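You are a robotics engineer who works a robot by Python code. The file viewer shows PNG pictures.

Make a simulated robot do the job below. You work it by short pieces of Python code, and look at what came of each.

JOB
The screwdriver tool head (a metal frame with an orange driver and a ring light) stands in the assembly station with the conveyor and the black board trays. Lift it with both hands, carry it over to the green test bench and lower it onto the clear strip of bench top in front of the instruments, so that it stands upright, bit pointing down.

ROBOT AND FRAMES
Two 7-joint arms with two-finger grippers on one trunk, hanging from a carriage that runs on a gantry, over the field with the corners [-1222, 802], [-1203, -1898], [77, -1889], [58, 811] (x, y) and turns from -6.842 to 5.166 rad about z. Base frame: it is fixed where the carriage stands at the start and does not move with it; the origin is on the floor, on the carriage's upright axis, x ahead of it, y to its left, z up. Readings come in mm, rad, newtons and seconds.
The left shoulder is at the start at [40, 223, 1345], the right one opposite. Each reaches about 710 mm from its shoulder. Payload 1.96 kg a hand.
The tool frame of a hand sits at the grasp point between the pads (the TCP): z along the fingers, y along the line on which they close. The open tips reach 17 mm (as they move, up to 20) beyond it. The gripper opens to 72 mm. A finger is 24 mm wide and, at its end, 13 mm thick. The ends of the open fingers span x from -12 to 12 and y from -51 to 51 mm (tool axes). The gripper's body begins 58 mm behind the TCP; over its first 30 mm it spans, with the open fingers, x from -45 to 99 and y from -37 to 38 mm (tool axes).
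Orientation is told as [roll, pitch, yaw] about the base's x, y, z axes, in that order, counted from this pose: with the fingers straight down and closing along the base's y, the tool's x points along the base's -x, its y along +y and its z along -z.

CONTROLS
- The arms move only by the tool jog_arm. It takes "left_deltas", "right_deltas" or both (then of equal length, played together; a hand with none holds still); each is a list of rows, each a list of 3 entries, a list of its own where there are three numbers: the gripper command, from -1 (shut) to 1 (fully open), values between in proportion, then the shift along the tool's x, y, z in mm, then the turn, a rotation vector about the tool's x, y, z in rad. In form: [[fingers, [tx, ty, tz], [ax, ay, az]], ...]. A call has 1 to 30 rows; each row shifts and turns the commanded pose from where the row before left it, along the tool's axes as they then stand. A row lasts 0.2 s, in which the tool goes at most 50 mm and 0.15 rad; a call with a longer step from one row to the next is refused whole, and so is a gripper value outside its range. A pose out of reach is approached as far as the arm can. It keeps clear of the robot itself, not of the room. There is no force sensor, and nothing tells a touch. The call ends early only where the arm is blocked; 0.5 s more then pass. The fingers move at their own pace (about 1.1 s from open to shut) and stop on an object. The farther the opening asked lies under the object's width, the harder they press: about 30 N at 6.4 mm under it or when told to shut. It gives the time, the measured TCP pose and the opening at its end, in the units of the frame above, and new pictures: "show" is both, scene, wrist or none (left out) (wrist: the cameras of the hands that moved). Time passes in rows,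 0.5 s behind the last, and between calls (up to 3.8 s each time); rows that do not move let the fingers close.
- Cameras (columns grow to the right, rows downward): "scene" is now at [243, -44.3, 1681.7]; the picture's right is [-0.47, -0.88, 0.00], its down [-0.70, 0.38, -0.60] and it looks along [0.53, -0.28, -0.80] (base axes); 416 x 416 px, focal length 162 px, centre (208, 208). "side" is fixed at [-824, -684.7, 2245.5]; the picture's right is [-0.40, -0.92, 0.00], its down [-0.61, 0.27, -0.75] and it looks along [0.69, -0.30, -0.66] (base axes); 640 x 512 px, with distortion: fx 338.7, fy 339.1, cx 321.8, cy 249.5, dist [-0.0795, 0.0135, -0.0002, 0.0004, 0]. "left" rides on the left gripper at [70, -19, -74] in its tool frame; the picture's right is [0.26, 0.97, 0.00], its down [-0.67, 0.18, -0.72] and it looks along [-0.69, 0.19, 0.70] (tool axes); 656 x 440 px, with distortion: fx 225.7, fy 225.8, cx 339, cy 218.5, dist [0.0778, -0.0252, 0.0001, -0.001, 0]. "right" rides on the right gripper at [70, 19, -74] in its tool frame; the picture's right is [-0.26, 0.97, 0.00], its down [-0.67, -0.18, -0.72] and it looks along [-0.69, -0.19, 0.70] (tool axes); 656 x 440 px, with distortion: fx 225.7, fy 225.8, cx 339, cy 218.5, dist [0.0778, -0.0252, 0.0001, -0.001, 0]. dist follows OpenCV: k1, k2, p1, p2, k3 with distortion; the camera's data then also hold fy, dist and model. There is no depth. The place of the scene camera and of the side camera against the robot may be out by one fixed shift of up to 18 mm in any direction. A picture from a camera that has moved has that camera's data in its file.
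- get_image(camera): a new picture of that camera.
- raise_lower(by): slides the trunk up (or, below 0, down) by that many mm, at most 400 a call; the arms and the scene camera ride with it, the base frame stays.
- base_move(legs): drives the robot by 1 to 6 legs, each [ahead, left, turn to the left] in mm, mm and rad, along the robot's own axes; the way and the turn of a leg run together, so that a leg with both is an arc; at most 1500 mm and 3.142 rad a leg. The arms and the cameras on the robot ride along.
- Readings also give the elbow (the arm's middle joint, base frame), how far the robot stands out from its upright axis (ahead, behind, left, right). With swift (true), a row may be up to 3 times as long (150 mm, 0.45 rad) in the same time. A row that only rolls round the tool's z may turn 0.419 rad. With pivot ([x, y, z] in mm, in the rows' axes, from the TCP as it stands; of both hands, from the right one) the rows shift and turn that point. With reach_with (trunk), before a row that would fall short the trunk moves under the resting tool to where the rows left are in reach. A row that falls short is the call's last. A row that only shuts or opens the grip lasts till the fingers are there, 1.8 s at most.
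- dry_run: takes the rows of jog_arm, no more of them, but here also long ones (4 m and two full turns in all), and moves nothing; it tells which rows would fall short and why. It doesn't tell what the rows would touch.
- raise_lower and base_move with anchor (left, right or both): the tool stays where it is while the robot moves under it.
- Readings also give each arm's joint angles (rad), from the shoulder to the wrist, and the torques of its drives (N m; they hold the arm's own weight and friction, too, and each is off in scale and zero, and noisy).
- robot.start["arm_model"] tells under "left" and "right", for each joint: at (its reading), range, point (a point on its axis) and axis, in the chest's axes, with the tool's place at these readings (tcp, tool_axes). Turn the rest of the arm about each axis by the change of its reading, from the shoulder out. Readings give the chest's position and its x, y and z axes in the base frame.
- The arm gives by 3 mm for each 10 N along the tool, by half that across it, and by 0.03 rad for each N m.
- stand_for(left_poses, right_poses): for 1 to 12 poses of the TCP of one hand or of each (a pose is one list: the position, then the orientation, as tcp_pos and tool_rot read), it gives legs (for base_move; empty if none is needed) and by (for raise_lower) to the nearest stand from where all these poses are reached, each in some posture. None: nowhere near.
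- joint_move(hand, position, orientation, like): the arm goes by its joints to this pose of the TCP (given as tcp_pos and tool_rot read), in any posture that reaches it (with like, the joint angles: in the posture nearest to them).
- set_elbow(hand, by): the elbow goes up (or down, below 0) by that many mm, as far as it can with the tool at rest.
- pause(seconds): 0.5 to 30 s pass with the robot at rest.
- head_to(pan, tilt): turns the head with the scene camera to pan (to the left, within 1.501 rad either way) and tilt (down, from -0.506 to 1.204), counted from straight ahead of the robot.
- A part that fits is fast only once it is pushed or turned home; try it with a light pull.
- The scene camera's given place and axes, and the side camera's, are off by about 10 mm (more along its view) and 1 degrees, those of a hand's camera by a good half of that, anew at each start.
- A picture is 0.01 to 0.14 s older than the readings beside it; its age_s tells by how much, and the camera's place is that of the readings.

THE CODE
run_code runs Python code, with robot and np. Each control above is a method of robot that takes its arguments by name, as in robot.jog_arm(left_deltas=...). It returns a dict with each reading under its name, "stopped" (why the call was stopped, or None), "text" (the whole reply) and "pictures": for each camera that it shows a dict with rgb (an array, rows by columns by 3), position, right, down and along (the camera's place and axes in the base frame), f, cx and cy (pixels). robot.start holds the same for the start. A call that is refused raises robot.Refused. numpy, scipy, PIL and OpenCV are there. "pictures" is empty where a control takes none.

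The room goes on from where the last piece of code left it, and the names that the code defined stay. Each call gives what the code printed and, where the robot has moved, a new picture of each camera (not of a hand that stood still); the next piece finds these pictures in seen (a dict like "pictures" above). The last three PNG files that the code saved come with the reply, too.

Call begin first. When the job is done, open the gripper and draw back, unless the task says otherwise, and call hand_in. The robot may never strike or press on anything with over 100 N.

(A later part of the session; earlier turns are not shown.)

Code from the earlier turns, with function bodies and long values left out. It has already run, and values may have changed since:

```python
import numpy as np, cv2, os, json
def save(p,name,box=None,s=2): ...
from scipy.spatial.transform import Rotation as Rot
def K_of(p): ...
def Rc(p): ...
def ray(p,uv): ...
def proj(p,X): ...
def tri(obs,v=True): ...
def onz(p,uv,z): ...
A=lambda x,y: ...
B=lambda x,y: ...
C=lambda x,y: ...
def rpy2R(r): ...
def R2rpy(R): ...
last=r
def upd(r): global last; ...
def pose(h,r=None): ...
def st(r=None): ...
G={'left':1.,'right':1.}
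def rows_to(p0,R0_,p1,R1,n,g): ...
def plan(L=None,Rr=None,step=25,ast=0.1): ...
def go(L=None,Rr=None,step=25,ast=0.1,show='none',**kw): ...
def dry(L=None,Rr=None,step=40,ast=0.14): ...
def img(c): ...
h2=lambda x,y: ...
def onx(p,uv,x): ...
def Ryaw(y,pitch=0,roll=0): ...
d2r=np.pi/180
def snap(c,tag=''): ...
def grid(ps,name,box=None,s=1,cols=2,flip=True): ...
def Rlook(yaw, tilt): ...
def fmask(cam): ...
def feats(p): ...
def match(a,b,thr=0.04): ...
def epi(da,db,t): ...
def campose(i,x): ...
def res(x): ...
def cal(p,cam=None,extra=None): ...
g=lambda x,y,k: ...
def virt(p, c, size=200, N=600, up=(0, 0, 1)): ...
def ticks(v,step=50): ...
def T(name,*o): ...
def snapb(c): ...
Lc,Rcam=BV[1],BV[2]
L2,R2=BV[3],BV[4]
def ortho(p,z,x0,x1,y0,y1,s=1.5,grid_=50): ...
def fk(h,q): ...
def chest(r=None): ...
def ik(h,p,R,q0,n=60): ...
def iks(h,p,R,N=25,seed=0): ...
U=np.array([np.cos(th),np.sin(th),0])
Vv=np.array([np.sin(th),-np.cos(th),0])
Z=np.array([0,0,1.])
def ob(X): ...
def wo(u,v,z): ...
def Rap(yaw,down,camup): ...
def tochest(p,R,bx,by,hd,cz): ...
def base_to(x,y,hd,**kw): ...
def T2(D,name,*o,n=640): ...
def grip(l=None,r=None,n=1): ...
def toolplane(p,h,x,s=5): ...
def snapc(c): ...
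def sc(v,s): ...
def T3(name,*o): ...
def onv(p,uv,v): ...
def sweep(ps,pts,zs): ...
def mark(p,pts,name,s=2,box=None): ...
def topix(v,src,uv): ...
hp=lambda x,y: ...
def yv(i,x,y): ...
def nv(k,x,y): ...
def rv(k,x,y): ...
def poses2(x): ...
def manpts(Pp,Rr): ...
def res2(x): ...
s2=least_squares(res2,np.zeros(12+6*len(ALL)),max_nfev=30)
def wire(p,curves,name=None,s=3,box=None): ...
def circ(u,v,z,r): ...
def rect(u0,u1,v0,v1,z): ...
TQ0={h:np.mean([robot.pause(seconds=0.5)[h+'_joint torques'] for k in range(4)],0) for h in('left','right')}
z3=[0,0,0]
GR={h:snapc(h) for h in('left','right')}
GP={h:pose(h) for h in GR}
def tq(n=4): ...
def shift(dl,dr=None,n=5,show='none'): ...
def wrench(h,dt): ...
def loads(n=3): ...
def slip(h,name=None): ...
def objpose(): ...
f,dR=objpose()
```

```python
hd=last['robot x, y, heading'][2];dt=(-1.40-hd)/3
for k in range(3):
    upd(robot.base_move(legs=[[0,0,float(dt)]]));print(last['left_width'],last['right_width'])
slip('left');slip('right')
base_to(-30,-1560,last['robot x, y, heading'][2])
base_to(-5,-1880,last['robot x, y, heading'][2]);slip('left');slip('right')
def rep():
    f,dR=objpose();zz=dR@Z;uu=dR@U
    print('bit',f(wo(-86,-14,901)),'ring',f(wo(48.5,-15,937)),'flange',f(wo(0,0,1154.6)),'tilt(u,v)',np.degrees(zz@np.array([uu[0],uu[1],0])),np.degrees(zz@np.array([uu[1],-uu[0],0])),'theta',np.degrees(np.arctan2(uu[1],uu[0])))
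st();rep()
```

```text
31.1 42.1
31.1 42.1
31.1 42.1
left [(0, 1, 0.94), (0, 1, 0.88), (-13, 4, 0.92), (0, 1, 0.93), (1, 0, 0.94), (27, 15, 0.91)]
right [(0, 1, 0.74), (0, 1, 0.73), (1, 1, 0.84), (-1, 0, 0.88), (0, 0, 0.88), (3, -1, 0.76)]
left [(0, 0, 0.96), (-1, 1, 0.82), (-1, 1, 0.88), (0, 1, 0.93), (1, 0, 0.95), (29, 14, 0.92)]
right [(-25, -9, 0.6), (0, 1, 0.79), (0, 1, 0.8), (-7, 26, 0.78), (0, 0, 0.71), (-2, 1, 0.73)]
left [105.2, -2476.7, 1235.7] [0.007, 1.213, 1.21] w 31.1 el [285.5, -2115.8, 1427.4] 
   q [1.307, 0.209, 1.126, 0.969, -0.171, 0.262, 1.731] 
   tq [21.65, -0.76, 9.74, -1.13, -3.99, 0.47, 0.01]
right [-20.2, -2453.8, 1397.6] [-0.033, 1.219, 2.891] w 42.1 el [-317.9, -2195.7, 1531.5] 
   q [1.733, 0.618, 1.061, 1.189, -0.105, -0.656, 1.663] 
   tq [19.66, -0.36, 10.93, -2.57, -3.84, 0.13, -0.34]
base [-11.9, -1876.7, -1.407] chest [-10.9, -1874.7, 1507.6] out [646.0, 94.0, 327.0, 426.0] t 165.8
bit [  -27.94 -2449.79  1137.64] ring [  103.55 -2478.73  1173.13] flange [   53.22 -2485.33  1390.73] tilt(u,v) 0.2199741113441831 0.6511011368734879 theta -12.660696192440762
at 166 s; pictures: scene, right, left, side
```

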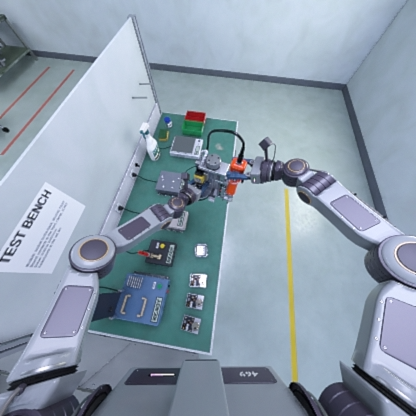

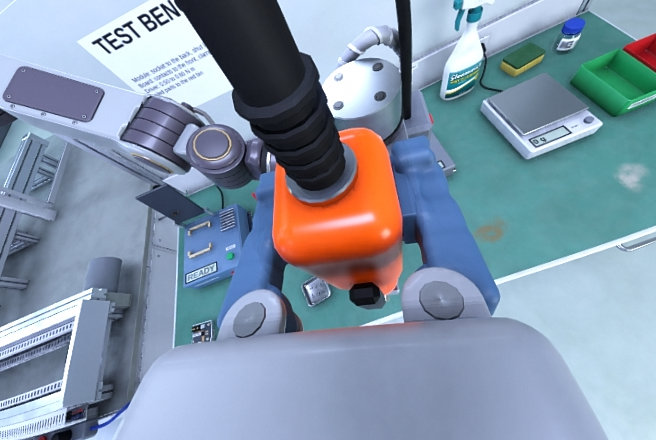

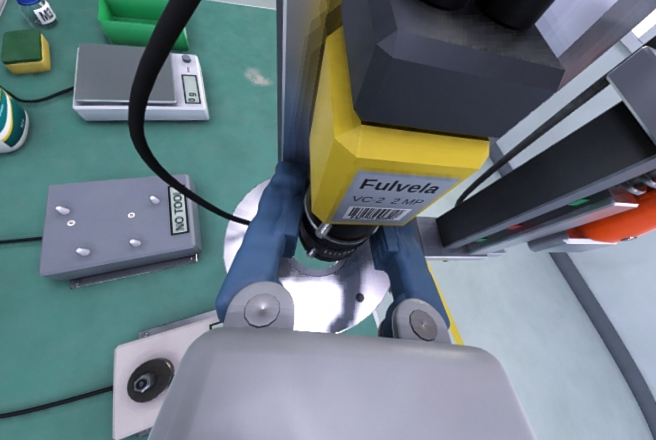

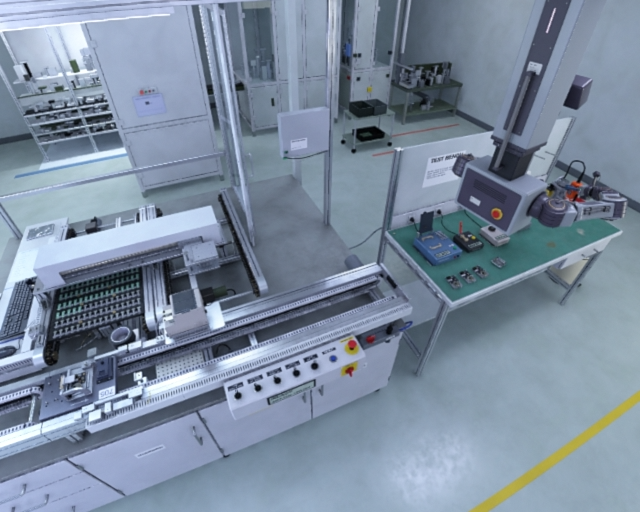

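```python
E1={h:snapc(h) for h in('left','right')}
base_to(0,-1886,last['robot x, y, heading'][2]);rep()
upd(robot.raise_lower(by=-225));st();rep()
E2={h:snapc(h) for h in('left','right')}
# re-calibrate the earlier bench views
def recal(p,h):
    q=dict(p);e=s2.x[:6] if h=='left' else s2.x[6:12];R=Rc(p).T
    q['position']=p['position']+R@e[:3];q['right'],q['down'],q['along']=(R@Rot.from_rotvec(e[3:]/1000).as_matrix()).T;return q
Lc2,Rc2,L22,R22=recal(Lc,'left'),recal(Rcam,'right'),recal(L2,'left'),recal(R2,'right')
tri([(Lc2,(332,231)),(Rc2,(374,235)),(L22,(340,273)),(R22,(328,270)),(E1['right'],(490,232))])
grid([ortho(p,850,-150,350,-2850,-2150,1) for p in(R22,E1['right'],E2['right'],E2['left'])],'a.png',cols=2)
```

```text
bit [  -13.74 -2459.79  1137.14] ring [  117.75 -2488.73  1172.63] flange [   67.42 -2495.33  1390.23] tilt(u,v) 0.2199741113441831 0.6511011368734879 theta -12.660696192440762
left [117.6, -2485.1, 1009.5] [0.007, 1.213, 1.208] w 31.1 el [296.5, -2131.0, 1204.9] 
   q [1.304, 0.206, 1.122, 0.963, -0.175, 0.262, 1.733] 
   tq [20.81, -2.36, 10.06, -0.97, -4.27, 0.29, 0.02]
right [-7.2, -2462.0, 1172.6] [-0.031, 1.219, 2.894] w 42.1 el [-304.5, -2204.4, 1306.7] 
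   q [1.737, 0.616, 1.045, 1.187, -0.122, -0.656, 1.674] 
   tq [18.98, -1.3, 10.63, -2.08, -3.69, 0.34, -0.35]
base [3.1, -1883.2, -1.405] chest [1.7, -1884.5, 1284.1] out [646.0, 94.0, 326.0, 426.0] t 170.0
bit [  -14.99 -2458.18   912.64] ring [  116.54 -2486.94   948.13] flange [   66.25 -2493.45  1165.74] tilt(u,v) 0.22110806916629283 0.6116332374622727 theta -12.596534223893197
[   59.42 -2737.79   850.64] [array([-1.  , -0.36]), array([-0.07, -0.12]), array([ 0.31, -0.  ]), array([0.1, 0. ]), array([ 0.24, -1.25])]
at 170 s; pictures: scene, right, left, side, a.png
```

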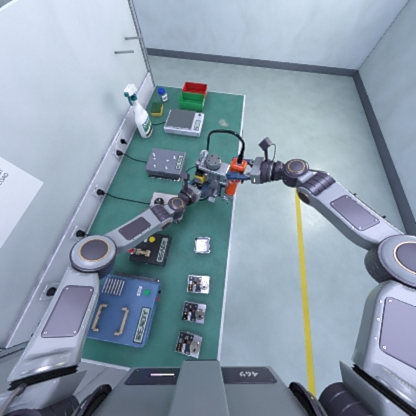

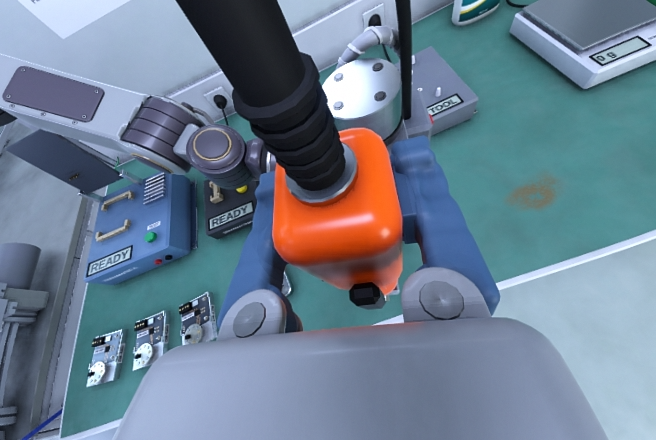

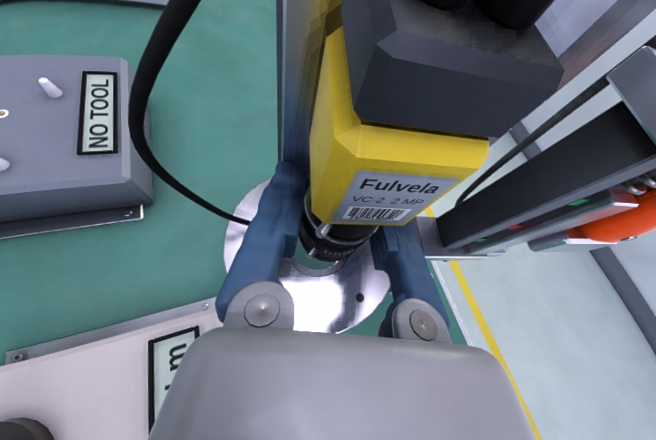

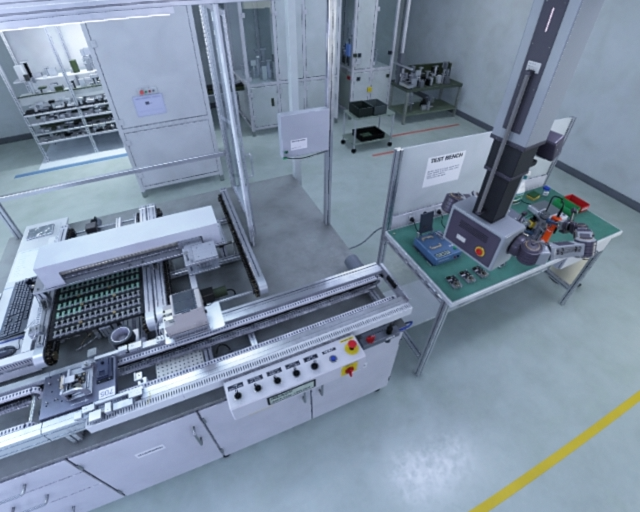

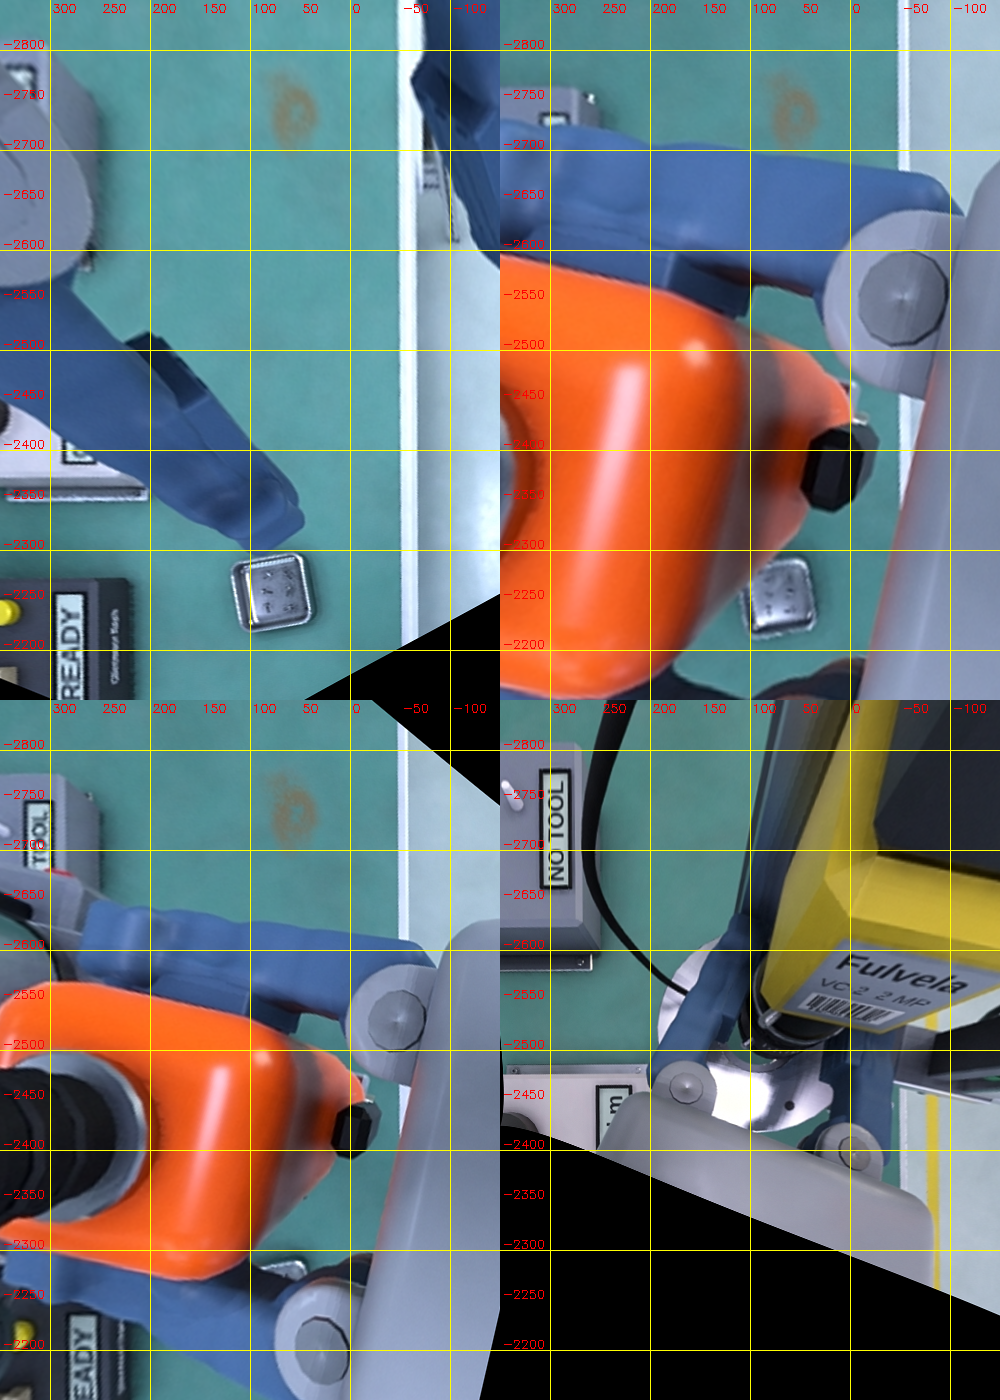

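```python
upd(robot.raise_lower(by=-42));rep();loads(2)
def bitz():
    f,dR=objpose();return f(wo(-86,-14,901))[2],f(wo(48.5,-15,937))[2]
shift([0,0,-6],n=3);print(bitz());W0=loads(3)
for k in range(9):
    shift([0,0,-2.5],n=2);print('%.1f %.1f'%bitz(),last['left_tcp_pos'][2],last['left_joint torques'][4],last['right_joint torques'][4]);W=loads(2)
    if W['left'][2]+W['right'][2]<W0['left'][2]+W0['right'][2]-5: print('touch');break
st();rep()
```

```text
bit [  -14.91 -2457.32   871.05] ring [  116.62 -2486.24   906.4 ] flange [   66.51 -2492.82  1124.06] tilt(u,v) 0.2778168492031212 0.6330077620973095 theta -12.657255852757233
  L [-0.95 -0.26 10.99  0.09  0.05  0.03]  R [ 2.75  0.27  7.65  0.27 -0.31  0.3 ]  sumFz 18.6
(np.float64(863.3081326506923), np.float64(899.1869636549688))
  L [ 1.64  0.29 10.31  0.    0.11  0.1 ]  R [-0.97 -0.58  8.19  0.16 -0.2   0.16]  sumFz 18.5
862.0 897.6 958.0 -4.23 -3.58
  L [ 3.18 -1.84 10.87 -0.09  0.01  0.1 ]  R [-1.46  0.51  6.66  0.16 -0.17  0.08]  sumFz 17.5
858.7 894.7 957.8 -4.77 -3.24
  L [ 1.02 -0.59 13.04  0.01  0.17  0.1 ]  R [-0.52  0.79  6.    0.17 -0.09  0.25]  sumFz 19.0
857.3 893.6 955.1 -4.52 -3.33
  L [ 1.09  1.06 11.44 -0.07  0.11  0.05]  R [ 0.99 -0.11  7.18  0.11  0.    0.46]  sumFz 18.6
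853.6 889.7 952.2 -3.94 -3.52
  L [ 2.77  1.64  9.06 -0.17 -0.01  0.04]  R [-1.59 -1.84  8.9   0.   -0.1   0.14]  sumFz 18.0
851.3 887.4 949.5 -4.25 -3.32
  L [ 1.75  1.22  9.82 -0.16 -0.04 -0.02]  R [-0.49 -1.43  8.54 -0.06 -0.13  0.13]  sumFz 18.4
849.8 885.9 948.5 -3.58 -2.86
  L [-0.14  0.75  7.41 -0.06 -0.07  0.07]  R [-1.   -2.6   5.9  -0.01 -0.22  0.08]  sumFz 13.3
touch
left [117.9, -2487.3, 948.3] [0.001, 1.213, 1.201] w 31.1 el [285.4, -2127.3, 1146.8] 
   q [1.251, 0.164, 1.108, 0.866, -0.209, 0.223, 1.73] 
   tq [19.79, -1.2, 8.51, -1.24, -3.55, 0.52, 0.11]
right [-6.8, -2463.0, 1109.6] [-0.02, 1.22, 2.902] w 42.1 el [-303.9, -2209.7, 1254.9] 
   q [1.691, 0.606, 1.035, 1.168, -0.162, -0.648, 1.66] 
   tq [17.75, 0.48, 8.71, -1.87, -2.91, 0.07, -0.28]
base [3.1, -1883.2, -1.405] chest [1.1, -1884.1, 1240.9] out [647.0, 94.0, 316.0, 423.0] t 186.3
bit [  -14.56 -2460.18   849.62] ring [  116.9  -2489.11   885.23] flange [   66.58 -2494.65  1102.87] tilt(u,v) 0.16873226648024472 0.3935265848346457 theta -12.730673203011552
at 186 s; pictures: scene, right, left, side
```

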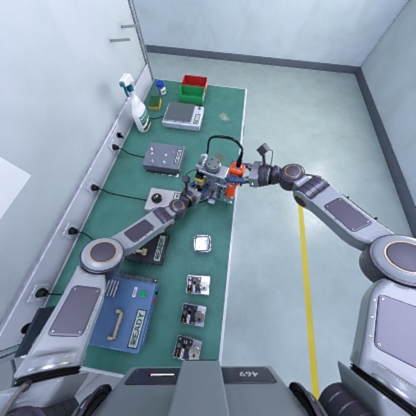

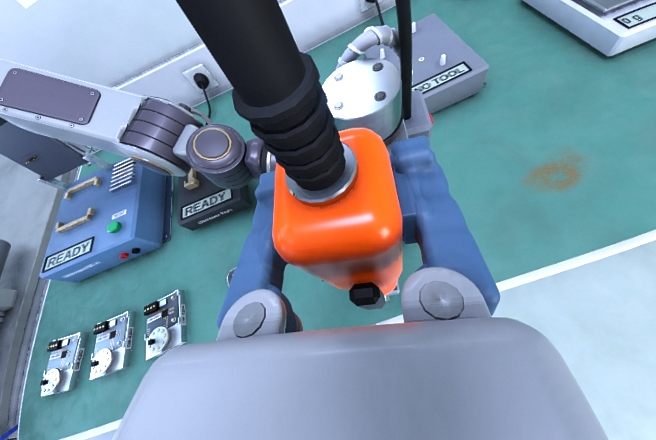

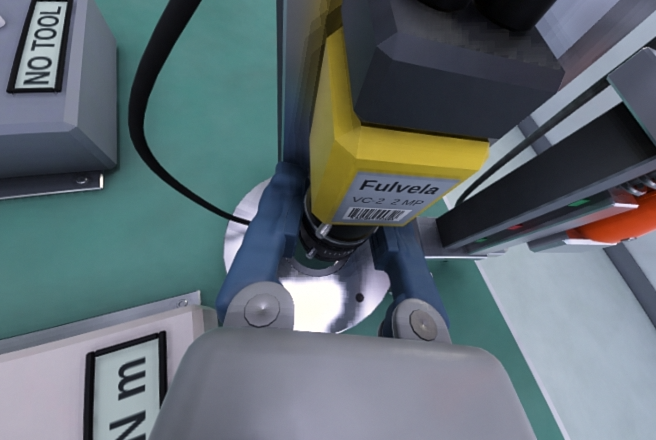

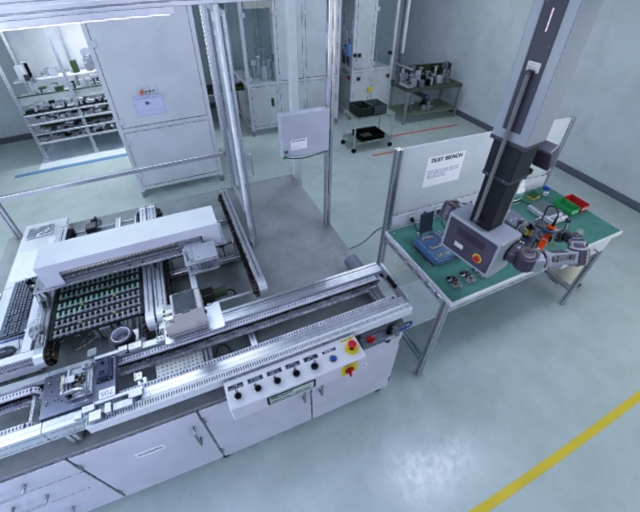

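```python
def total(W):
    c,Rch=chest();f,dR=objpose();o=f(wo(0,0,937));Ft=np.zeros(3);Mt=np.zeros(3)
    for h in W:
        Fh=Rch@W[h][:3];Mh=Rch@W[h][3:];Ft+=Fh;Mt+=Mh+np.cross((pose(h)[0]-o)/1000,Fh)
    B_=np.array([dR@U,dR@Vv,Z]);return B_@Ft,B_@Mt
print(total(W0));Wa=loads(6);print(total(Wa))
shift([0,0,-2],n=2);print('%.1f %.1f'%bitz(),last['left_tcp_pos'][2]);Wb=loads(6);print(total(Wb));st();rep();slip('left');slip('right')
```

```text
(array([-0.07,  0.62, 18.5 ]), array([0.2 , 0.2 , 0.14]))
  L [ 0.84  0.62  6.89 -0.12 -0.11 -0.03]  R [-0.61 -2.43  5.71  0.04 -0.19  0.13]  sumFz 12.6
(array([-1.6 ,  0.82, 12.6 ]), array([-0.  ,  0.43,  0.12]))
847.5 883.3 946.4
  L [ 3.22  1.17  4.75 -0.12 -0.22 -0.  ]  R [-1.06 -3.16  4.5   0.04 -0.26  0.23]  sumFz 9.3
(array([-1.04,  2.68,  9.25]), array([-0.13,  0.58,  0.13]))
left [117.1, -2487.0, 946.3] [0.006, 1.213, 1.202] w 31.1 el [279.4, -2128.0, 1145.9] 
   q [1.246, 0.159, 1.108, 0.848, -0.213, 0.211, 1.731] 
   tq [19.35, -0.24, 8.01, -1.98, -3.26, 0.82, 0.11]
right [-6.2, -2463.0, 1107.4] [-0.026, 1.221, 2.892] w 42.1 el [-300.3, -2206.8, 1255.3] 
   q [1.688, 0.604, 1.035, 1.164, -0.161, -0.646, 1.66] 
   tq [17.02, 0.62, 8.17, -1.99, -2.7, -0.09, -0.37]
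base [3.1, -1883.2, -1.405] chest [1.0, -1884.1, 1241.0] out [648.0, 94.0, 314.0, 423.0] t 193.1
bit [  -13.57 -2459.69   847.42] ring [  117.71 -2489.25   883.17] flange [   67.05 -2494.96  1100.72] tilt(u,v) 0.1090634072319475 0.5103165724754667 theta -12.980450096031904
left [(-1, 1, 0.95), (0, 1, 0.94), (-12, -11, 0.83), (0, 2, 0.9), (1, 0, 0.93), (28, 15, 0.91)]
right [(0, 1, 0.82), (0, 1, 0.77), (1, 2, 0.83), (1, -1, 0.81), (0, 0, 0.74), (11, 17, 0.74)]
at 193 s; pictures: scene, side
```

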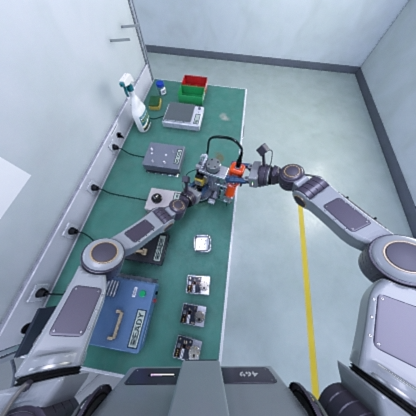

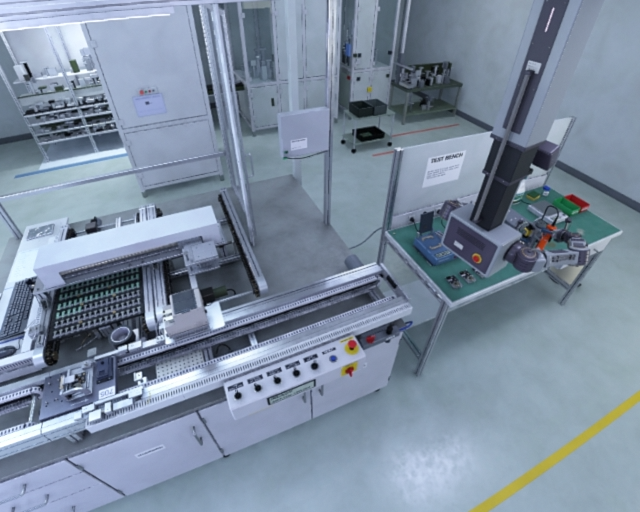

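```python
def rigid(dp=(0,0,0),rv=(0,0,0),piv=None,n=10,dryrun=False):
    dp=np.array(dp,float);rv=np.array(rv,float);piv=np.zeros(3) if piv is None else np.array(piv);d={}
    for h in('left','right'):
        p0,Ra=pose(h);rows=[];pp,Rp=p0,Ra
        for k in range(1,n+1):
            Q=Rot.from_rotvec(rv*k/n).as_matrix();p=piv+Q@(p0-piv)+dp*k/n;R=Q@Ra
            rows.append([G[h],[float(x) for x in Rp.T@(p-pp)],[float(x) for x in Rot.from_matrix(Rp.T@R).as_rotvec()]]);pp,Rp=p,R
        d[h+'_deltas']=rows
    t=robot.dry_run(**d)['text']
    if dryrun or 'every row' not in t: print(t);return None
    return upd(robot.jog_arm(**d))
shift([0,0,10],n=4);rep();loads(2)
print('tester top',tri([(Lc2,(421,101)),(L22,(411,79))]),tri([(Lc2,(353,167)),(L22,(338,190))]),tri([(Lc2,(421,152)),(L22,(428,151))]))
f,dR=objpose();uu=dR@U;vv=dR@Vv
ax=np.cross(Z,uu);ax/=np.linalg.norm(ax)
rigid(dp=(-10,0,0),rv=ax*10.4*d2r,piv=f(wo(-86,-14,901)),n=16);rep();loads(2)
def ringlow():
    f,dR=objpose();return min(f(x)[2] for x in circ(51,-16,937,51))
print(bitz(),ringlow());st()
```

```text
bit [  -13.41 -2458.84   857.1 ] ring [  117.96 -2487.48   893.25] flange [   66.69 -2493.45  1110.65] tilt(u,v) -0.06322881700850103 0.5258251273641994 theta -12.582813669332294
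  L [ 3.71 -0.2   8.58 -0.24 -0.16 -0.08]  R [-0.37 -1.05  7.65  0.05 -0.22  0.13]  sumFz 16.2
[  352.6  -2367.62   878.74] [array([-0.2 ,  0.11]), array([ 0.25, -0.25])]
[  191.28 -2464.28   904.35] [array([ 0.05, -1.19]), array([0.3 , 1.59])]
[  333.15 -2427.91   966.44] [array([ 0.05, -0.09]), array([-0.05,  0.16])]
tester top [  352.6  -2367.62   878.74] [  191.28 -2464.28   904.35] [  333.15 -2427.91   966.44]
bit [  -24.08 -2460.94   856.97] ring [  111.45 -2490.61   868.73] flange [   98.71 -2504.19  1091.4 ] tilt(u,v) 9.929835857259498 0.27292575433889454 theta -12.689093303905572
  L [ 0.16 -0.22 11.01 -0.07 -0.35 -0.08]  R [ 4.44 -0.81  7.28 -0.53  0.42  0.69]  sumFz 18.3
(np.float64(857.0833583647457), np.float64(868.2912352125566)) 858.6669475433451
left [123.3, -2490.7, 929.4] [0.511, 1.194, 1.683] w 31.1 el [270.1, -2119.6, 1123.5] 
   q [1.141, 0.11, 1.18, 0.651, -0.276, 0.03, 1.833] 
   tq [22.4, -2.37, 8.33, -0.96, -4.79, 0.3, -0.02]
right [27.5, -2473.2, 1111.5] [-0.011, 1.042, 2.91] w 42.1 el [-255.5, -2216.4, 1275.9] 
   q [1.775, 0.421, 0.974, 1.037, 0.0, -0.67, 1.714] 
   tq [18.8, -0.31, 8.4, -2.76, -2.72, 0.14, -0.23]
base [3.1, -1883.2, -1.405] chest [0.8, -1883.7, 1240.9] out [651.0, 94.0, 298.0, 382.0] t 199.9
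at 200 s; pictures: scene, right, left, side
```

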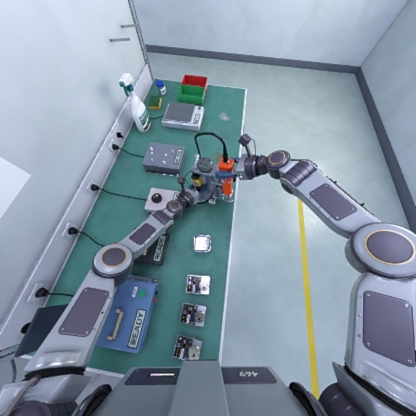

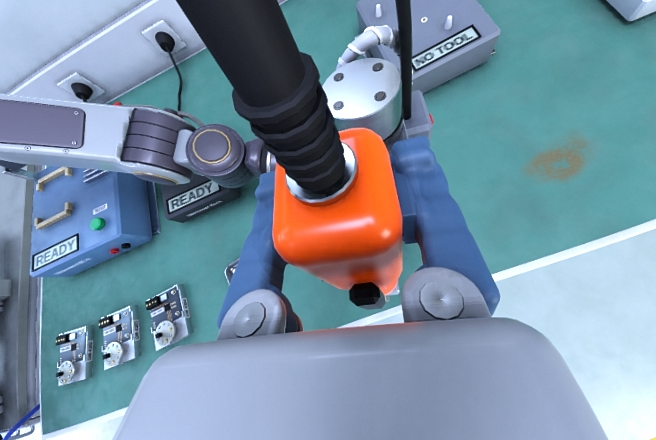

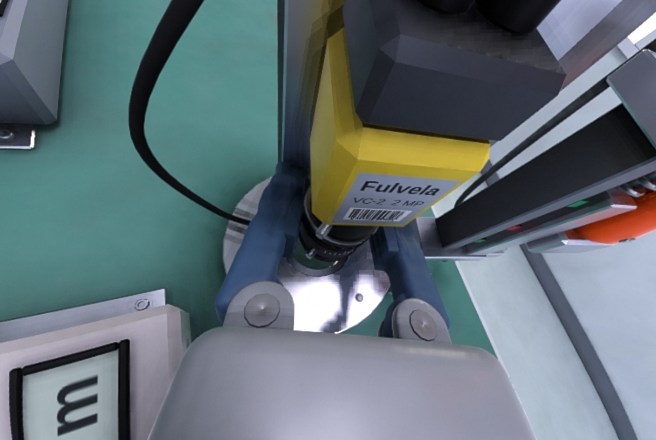

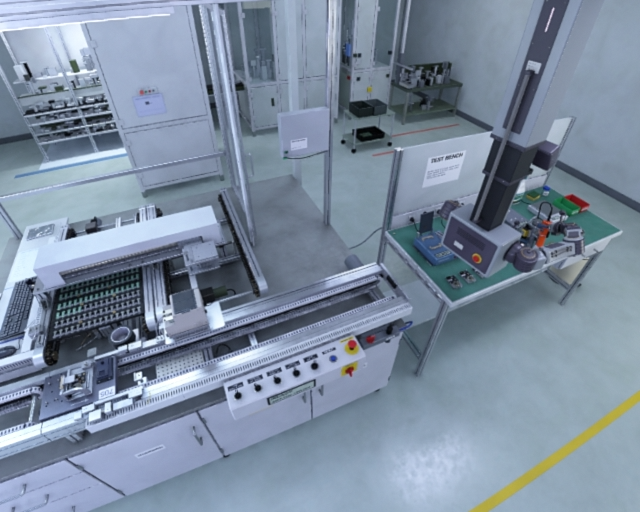

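```python
shift([0,0,-5],n=3);print(bitz(),ringlow());loads(2)
for k in range(5):
    shift([0,0,-2],n=2);print('%.1f %.1f'%bitz(),ringlow());W=loads(2)
    if W['left'][2]+W['right'][2]<6: break
st();rep()
T0={h:snapc(h) for h in('left','right')}
```

```text
(np.float64(852.3833542256764), np.float64(863.5875200357798)) 853.9604523398514
  L [ 1.28 -0.03  8.45 -0.03 -0.34 -0.03]  R [ 4.22 -0.7   9.67 -0.55  0.53  0.78]  sumFz 18.1
850.3 862.2 852.8698407976107
  L [ 3.07 -0.31  1.65 -0.16 -0.36 -0.03]  R [ 1.58  0.25  3.79 -0.81  0.23  0.36]  sumFz 5.4
left [122.2, -2489.8, 923.9] [0.507, 1.202, 1.679] w 31.1 el [263.9, -2114.8, 1116.0] 
   q [1.117, 0.086, 1.18, 0.595, -0.29, 0.007, 1.831] 
   tq [18.13, -1.45, 6.34, -1.41, -2.89, 0.51, 0.11]
right [27.1, -2472.5, 1105.0] [-0.015, 1.047, 2.909] w 42.1 el [-258.1, -2214.5, 1272.0] 
   q [1.758, 0.421, 0.976, 1.031, -0.009, -0.667, 1.707] 
   tq [16.72, -1.28, 6.91, -1.62, -2.07, -0.06, -0.31]
base [3.1, -1883.2, -1.405] chest [0.8, -1884.0, 1241.0] out [651.0, 94.0, 291.0, 382.0] t 203.9
bit [  -24.2  -2459.84   850.32] ring [  111.35 -2489.36   862.22] flange [   98.28 -2503.45  1084.84] tilt(u,v) 9.874508202367887 0.41578817854172206 theta -12.58751726946866
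at 204 s; pictures: scene, right, left, side
```

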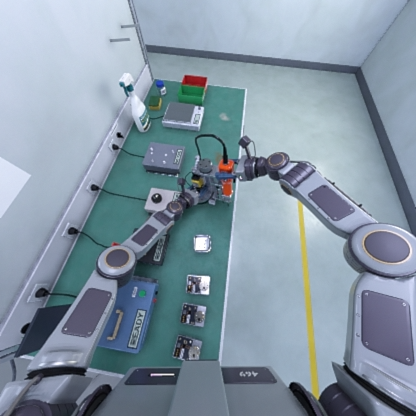

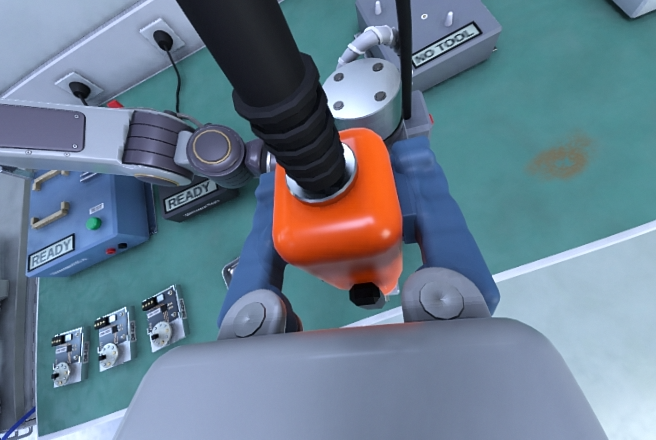

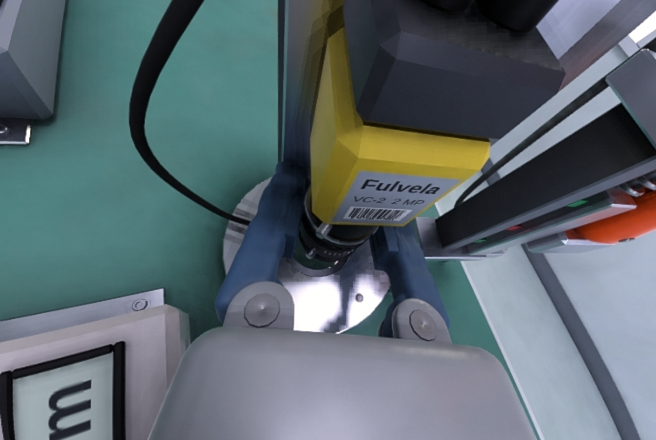

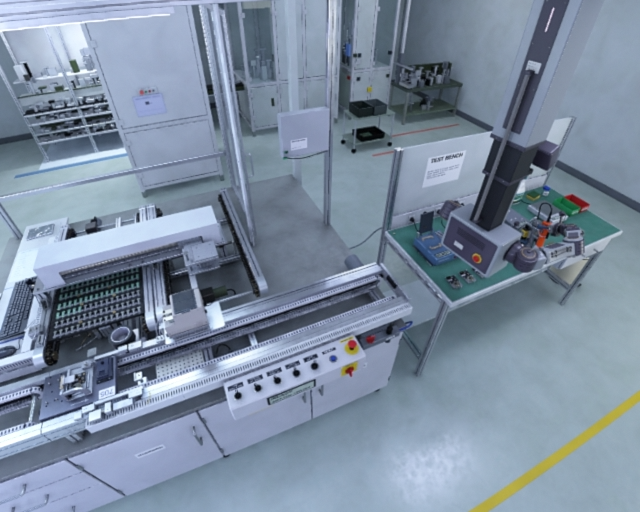

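```python
shift([0,0,-1],n=1)
def w2g(w): return w/36-1
def track(h,ref,p,pts):
    a=cv2.cvtColor(ref['rgb'].astype(np.uint8),cv2.COLOR_RGB2GRAY);b=cv2.cvtColor(p['rgb'].astype(np.uint8),cv2.COLOR_RGB2GRAY);out=[]
    for x,y in pts:
        t=a[y-10:y+11,x-10:x+11];y0,x0=max(0,y-45),max(0,x-45);m=cv2.matchTemplate(b[y0:y+46,x0:x+46],t,cv2.TM_CCOEFF_NORMED);_,mx,_,l=cv2.minMaxLoc(m)
        out.append((l[0]+x0+10-x,l[1]+y0+10-y,round(mx,2)))
    print(h,out)
TP={'left':[(400,187),(375,213),(361,297)],'right':[(381,95),(338,76),(320,198),(366,293)]}
grip(l=w2g(38),r=w2g(48));upd(robot.pause(seconds=2));print(last['left_width'],last['right_width'])
for h in TP: track(h,T0[h],snapc(h),TP[h])
loads(2)
```

```text
37.5 47.5
left [(4, -3, 0.94), (2, -2, 0.82), (0, 1, 0.96)]
right [(5, -1, 0.97), (4, -3, 0.96), (6, 7, 0.96), (2, 4, 0.94)]
  L [ 3.95 -1.37 -2.12 -0.17 -0.47 -0.15]  R [ 2.89  0.72  1.12 -0.54  0.44  0.52]  sumFz -1.0
at 208 s; pictures: scene, right, left, side
```

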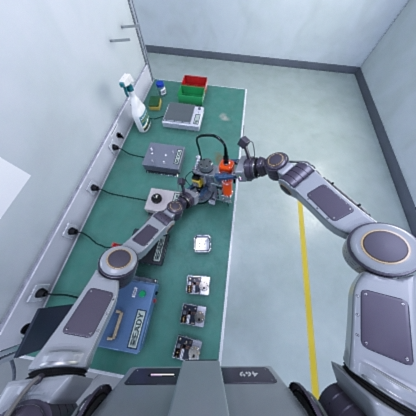

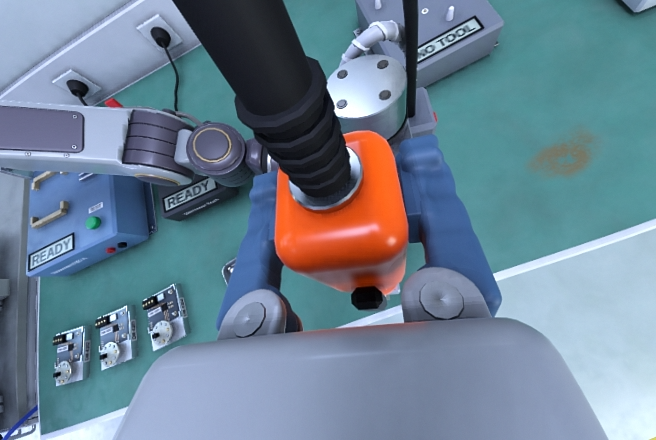

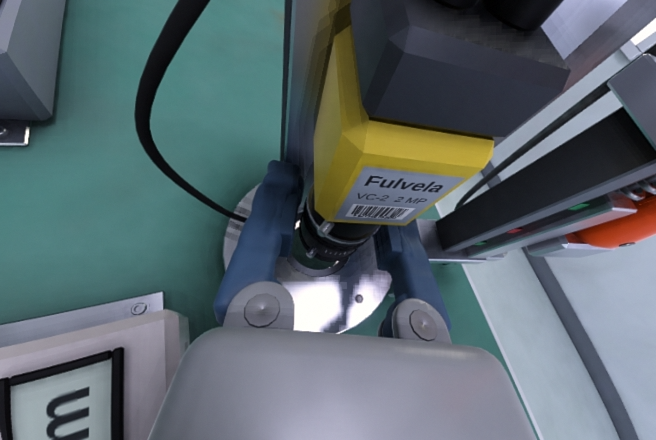

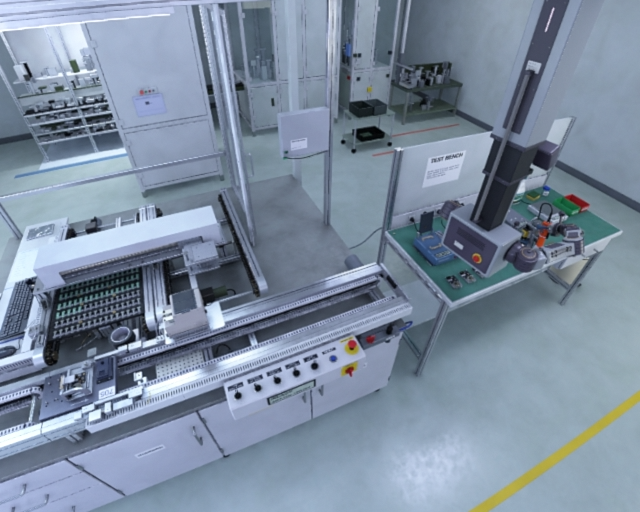

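```python
for w in(56,64,71):
    grip(l=w2g(42),r=w2g(w));upd(robot.pause(seconds=1.5));print(last['left_width'],last['right_width'],last['right_joint torques'])
    for h in TP: track(h,T0[h],snapc(h),TP[h])
```

```text
42.5 55.6 [15.11, -0.86, 5.93, -1.46, -1.59, -0.16, -0.1]
left [(11, -6, 0.93), (8, -4, 0.8), (2, 0, 0.92)]
right [(9, -1, 0.94), (8, -4, 0.7), (11, 10, 0.89), (7, 6, 0.91)]
42.5 64.0 [15.31, -0.76, 6.11, -1.66, -1.63, -0.09, -0.1]
left [(6, -19, 0.88), (5, -15, 0.77), (1, -4, 0.81)]
right [(12, -2, 0.94), (-35, 32, 0.54), (20, 8, 0.9), (11, 5, 0.89)]
42.5 70.8 [15.2, -0.81, 5.95, -1.57, -1.58, -0.01, -0.08]
left [(6, -22, 0.88), (5, -17, 0.69), (1, -4, 0.79)]
right [(15, -2, 0.89), (-35, 34, 0.58), (24, 9, 0.87), (14, 6, 0.9)]
at 216 s; pictures: scene, right, left, side
```

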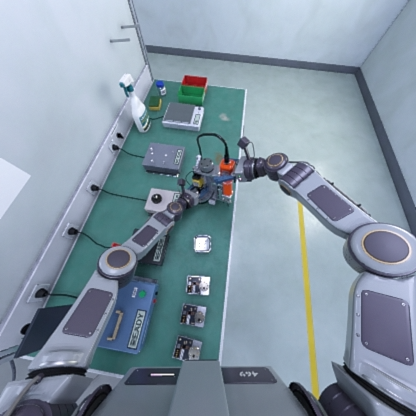

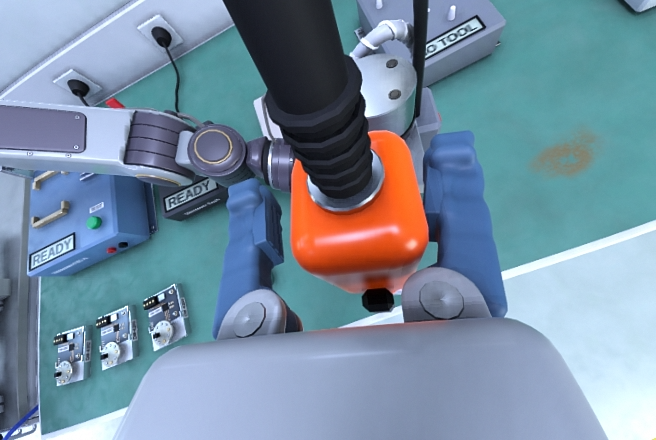

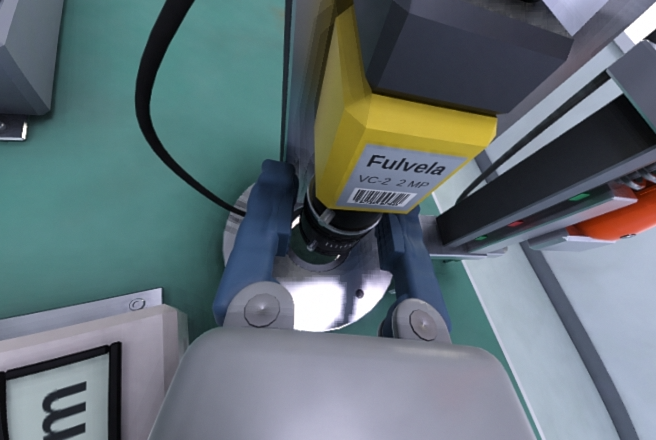

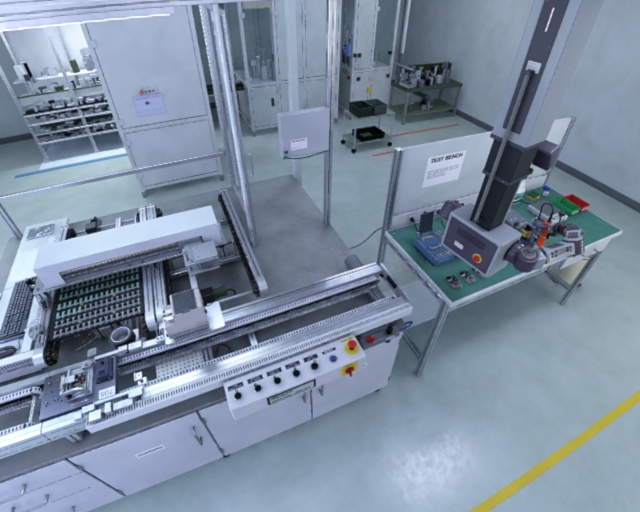

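```python
T1={h:snapc(h) for h in('left','right')};ims=[T1['right']]
TP1={'left':[(405,165),(380,196),(361,293)],'right':[(396,93),(344,207),(380,299)]}
nsh=0
for k in range(3):
    upd(robot.jog_arm(right_deltas=[[G['right'],[0,1.25,0],z3]]*4));nsh+=5;upd(robot.pause(seconds=1.5));print(nsh,last['right_tcp_pos'],last['right_joint torques'])
    for h in TP1:
        p=snapc(h);track(h,T1[h],p,TP1[h])
    ims.append(p)
grid(ims,'a.png',(250,40,520,330),2.3)
```

```text
5 [27.9, -2475.3, 1102.4] [15.37, -0.77, 6.12, -1.88, -1.66, -0.01, -0.09]
left [(0, -8, 0.92), (1, -6, 0.86), (1, -1, 0.98)]
right [(-1, 0, 0.98), (1, -2, 0.98), (-1, -1, 0.99)]
10 [26.0, -2481.2, 1102.9] [15.59, -0.99, 6.0, -1.6, -1.62, -0.06, -0.07]
left [(0, -16, 0.93), (1, -13, 0.81), (2, -2, 0.94)]
right [(-3, 2, 0.97), (1, 1, 0.97), (-3, 1, 0.98)]
15 [25.0, -2485.8, 1102.9] [15.89, -0.77, 5.74, -2.01, -1.65, -0.02, -0.08]
left [(0, -26, 0.88), (2, -21, 0.76), (5, -3, 0.93)]
right [(-4, 3, 0.97), (1, 0, 0.92), (-5, 1, 0.96)]
at 224 s; pictures: scene, right, side, a.png
```

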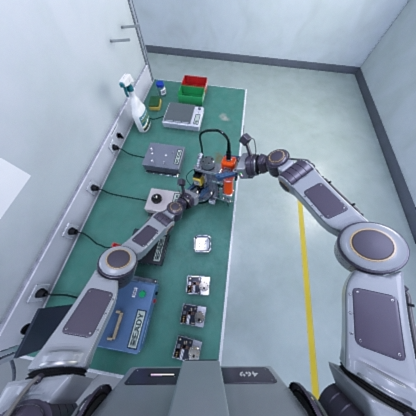

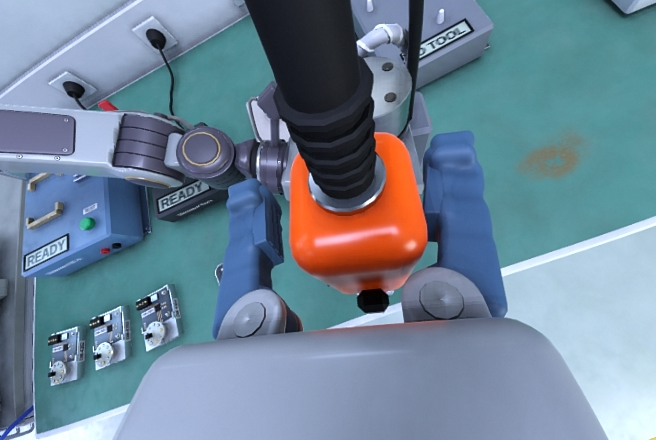

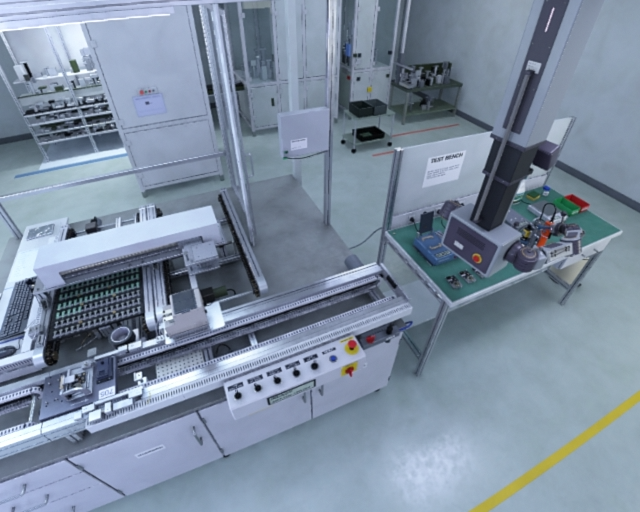

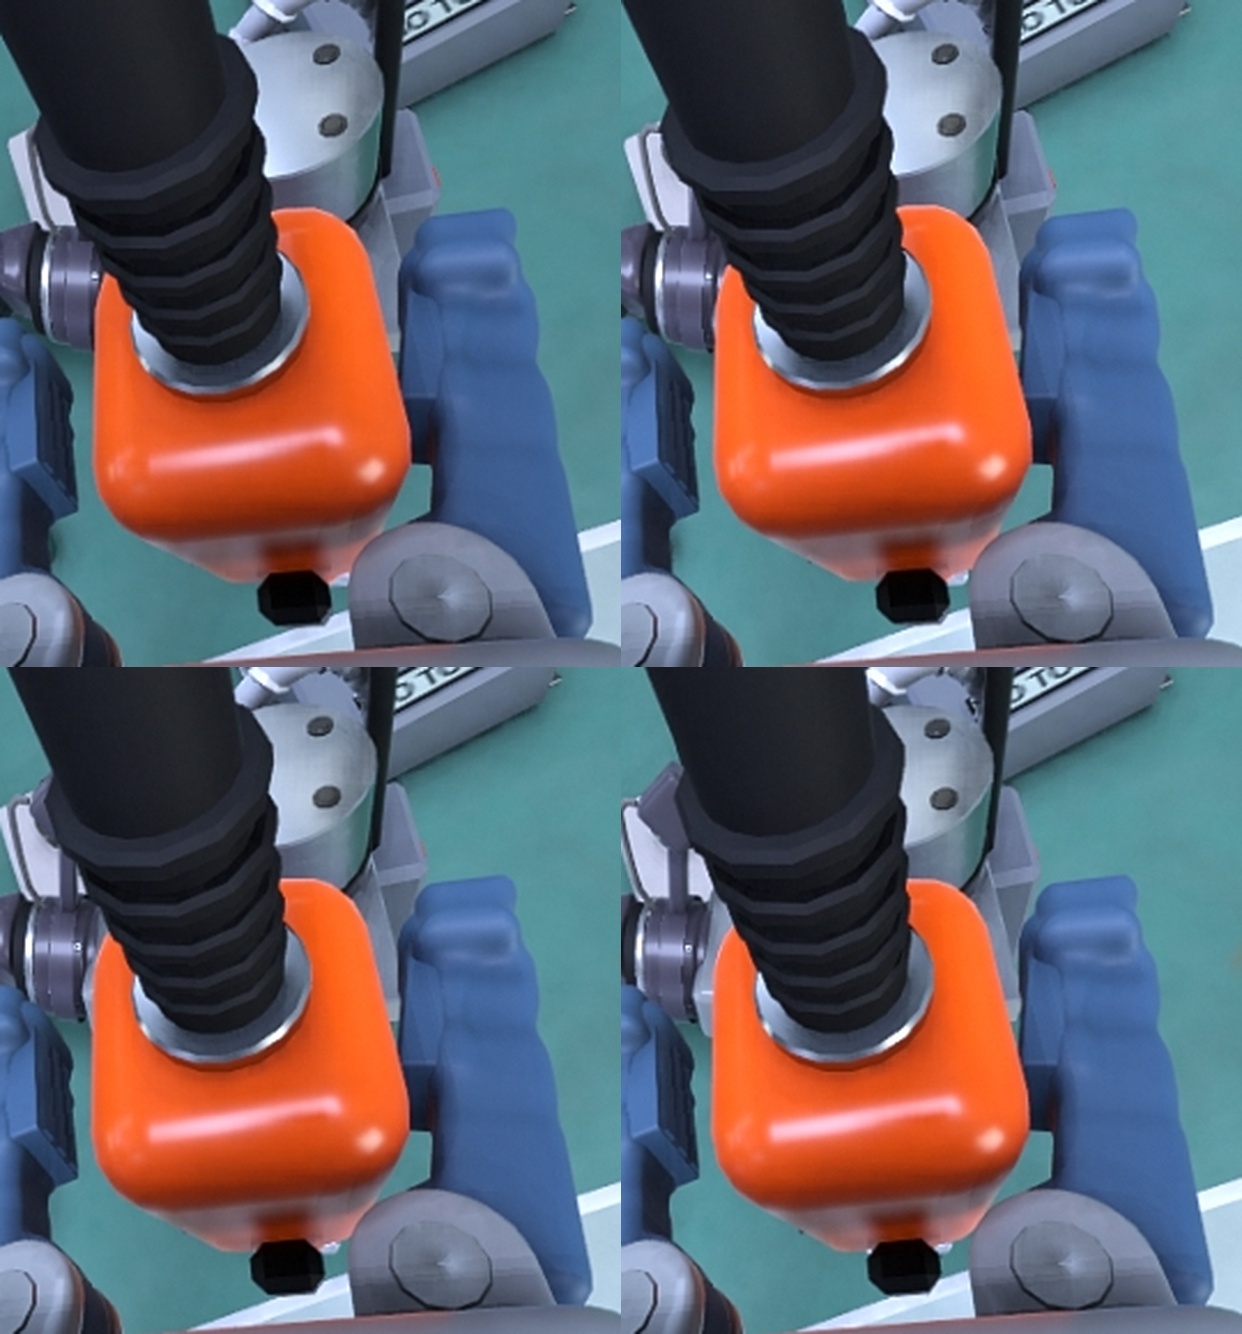

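```python
upd(robot.jog_arm(right_deltas=[[G['right'],[0,-1,0],z3]]*15))
for w in(64,58,52,47):
    grip(r=w2g(w))
upd(robot.pause(seconds=1))
for h in TP: track(h,T0[h],snapc(h),TP[h])
grip(r=w2g(43));upd(robot.pause(seconds=0.5))
for h in TP: track(h,T0[h],snapc(h),TP[h])
upd(robot.jog_arm(left_deltas=[[g_,z3,z3] for g_ in(0.05,-0.04,-0.13,-0.3,-1,-1)],right_deltas=[[g_,z3,z3] for g_ in(0.1,0.0,-0.1,-0.3,-1,-1)]))
G['left']=G['right']=-1.
upd(robot.pause(seconds=1));st()
for h in TP: track(h,T0[h],snapc(h),TP[h])
for h in TP: track(h,GR[h],snapc(h),TP[h])
loads(2)
```

```text
left [(7, -11, 0.92), (5, -9, 0.83), (0, -2, 0.83)]
right [(6, -1, 0.95), (5, -3, 0.96), (6, 11, 0.93), (2, 6, 0.91)]
left [(8, -8, 0.94), (5, -6, 0.84), (0, -2, 0.83)]
right [(4, 0, 0.98), (3, -2, 0.98), (1, 12, 0.93), (0, 6, 0.94)]
left [123.1, -2489.6, 922.1] [0.513, 1.202, 1.685] w 31.6 el [260.6, -2113.0, 1113.8] 
   q [1.108, 0.08, 1.182, 0.583, -0.295, 0.002, 1.829] 
   tq [15.5, 0.37, 5.11, -1.43, -1.92, 0.57, 0.09]
right [28.0, -2472.4, 1102.1] [-0.013, 1.038, 2.901] w 42.5 el [-256.9, -2218.2, 1267.8] 
   q [1.761, 0.422, 0.972, 1.051, 0.002, -0.646, 1.707] 
   tq [15.26, -0.57, 5.96, -1.38, -1.61, -0.47, -0.16]
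base [3.1, -1883.2, -1.405] chest [1.7, -1886.5, 1240.6] out [652.0, 94.0, 289.0, 383.0] t 235.9
left [(6, -7, 0.91), (4, -5, 0.87), (0, -1, 0.96)]
right [(2, 0, 0.97), (1, -2, 0.96), (1, 13, 0.92), (1, 7, 0.91)]
left [(7, -6, 0.93), (4, -4, 0.85), (-1, 0, 0.88)]
right [(2, 1, 0.85), (1, -1, 0.88), (3, 12, 0.79), (1, 7, 0.77)]
  L [ 0.61  1.98 -1.58 -0.22 -0.4  -0.01]  R [ 2.07 -1.6   1.46 -0.43  0.53  0.78]  sumFz -0.1
at 237 s; pictures: scene, right, left, side
```

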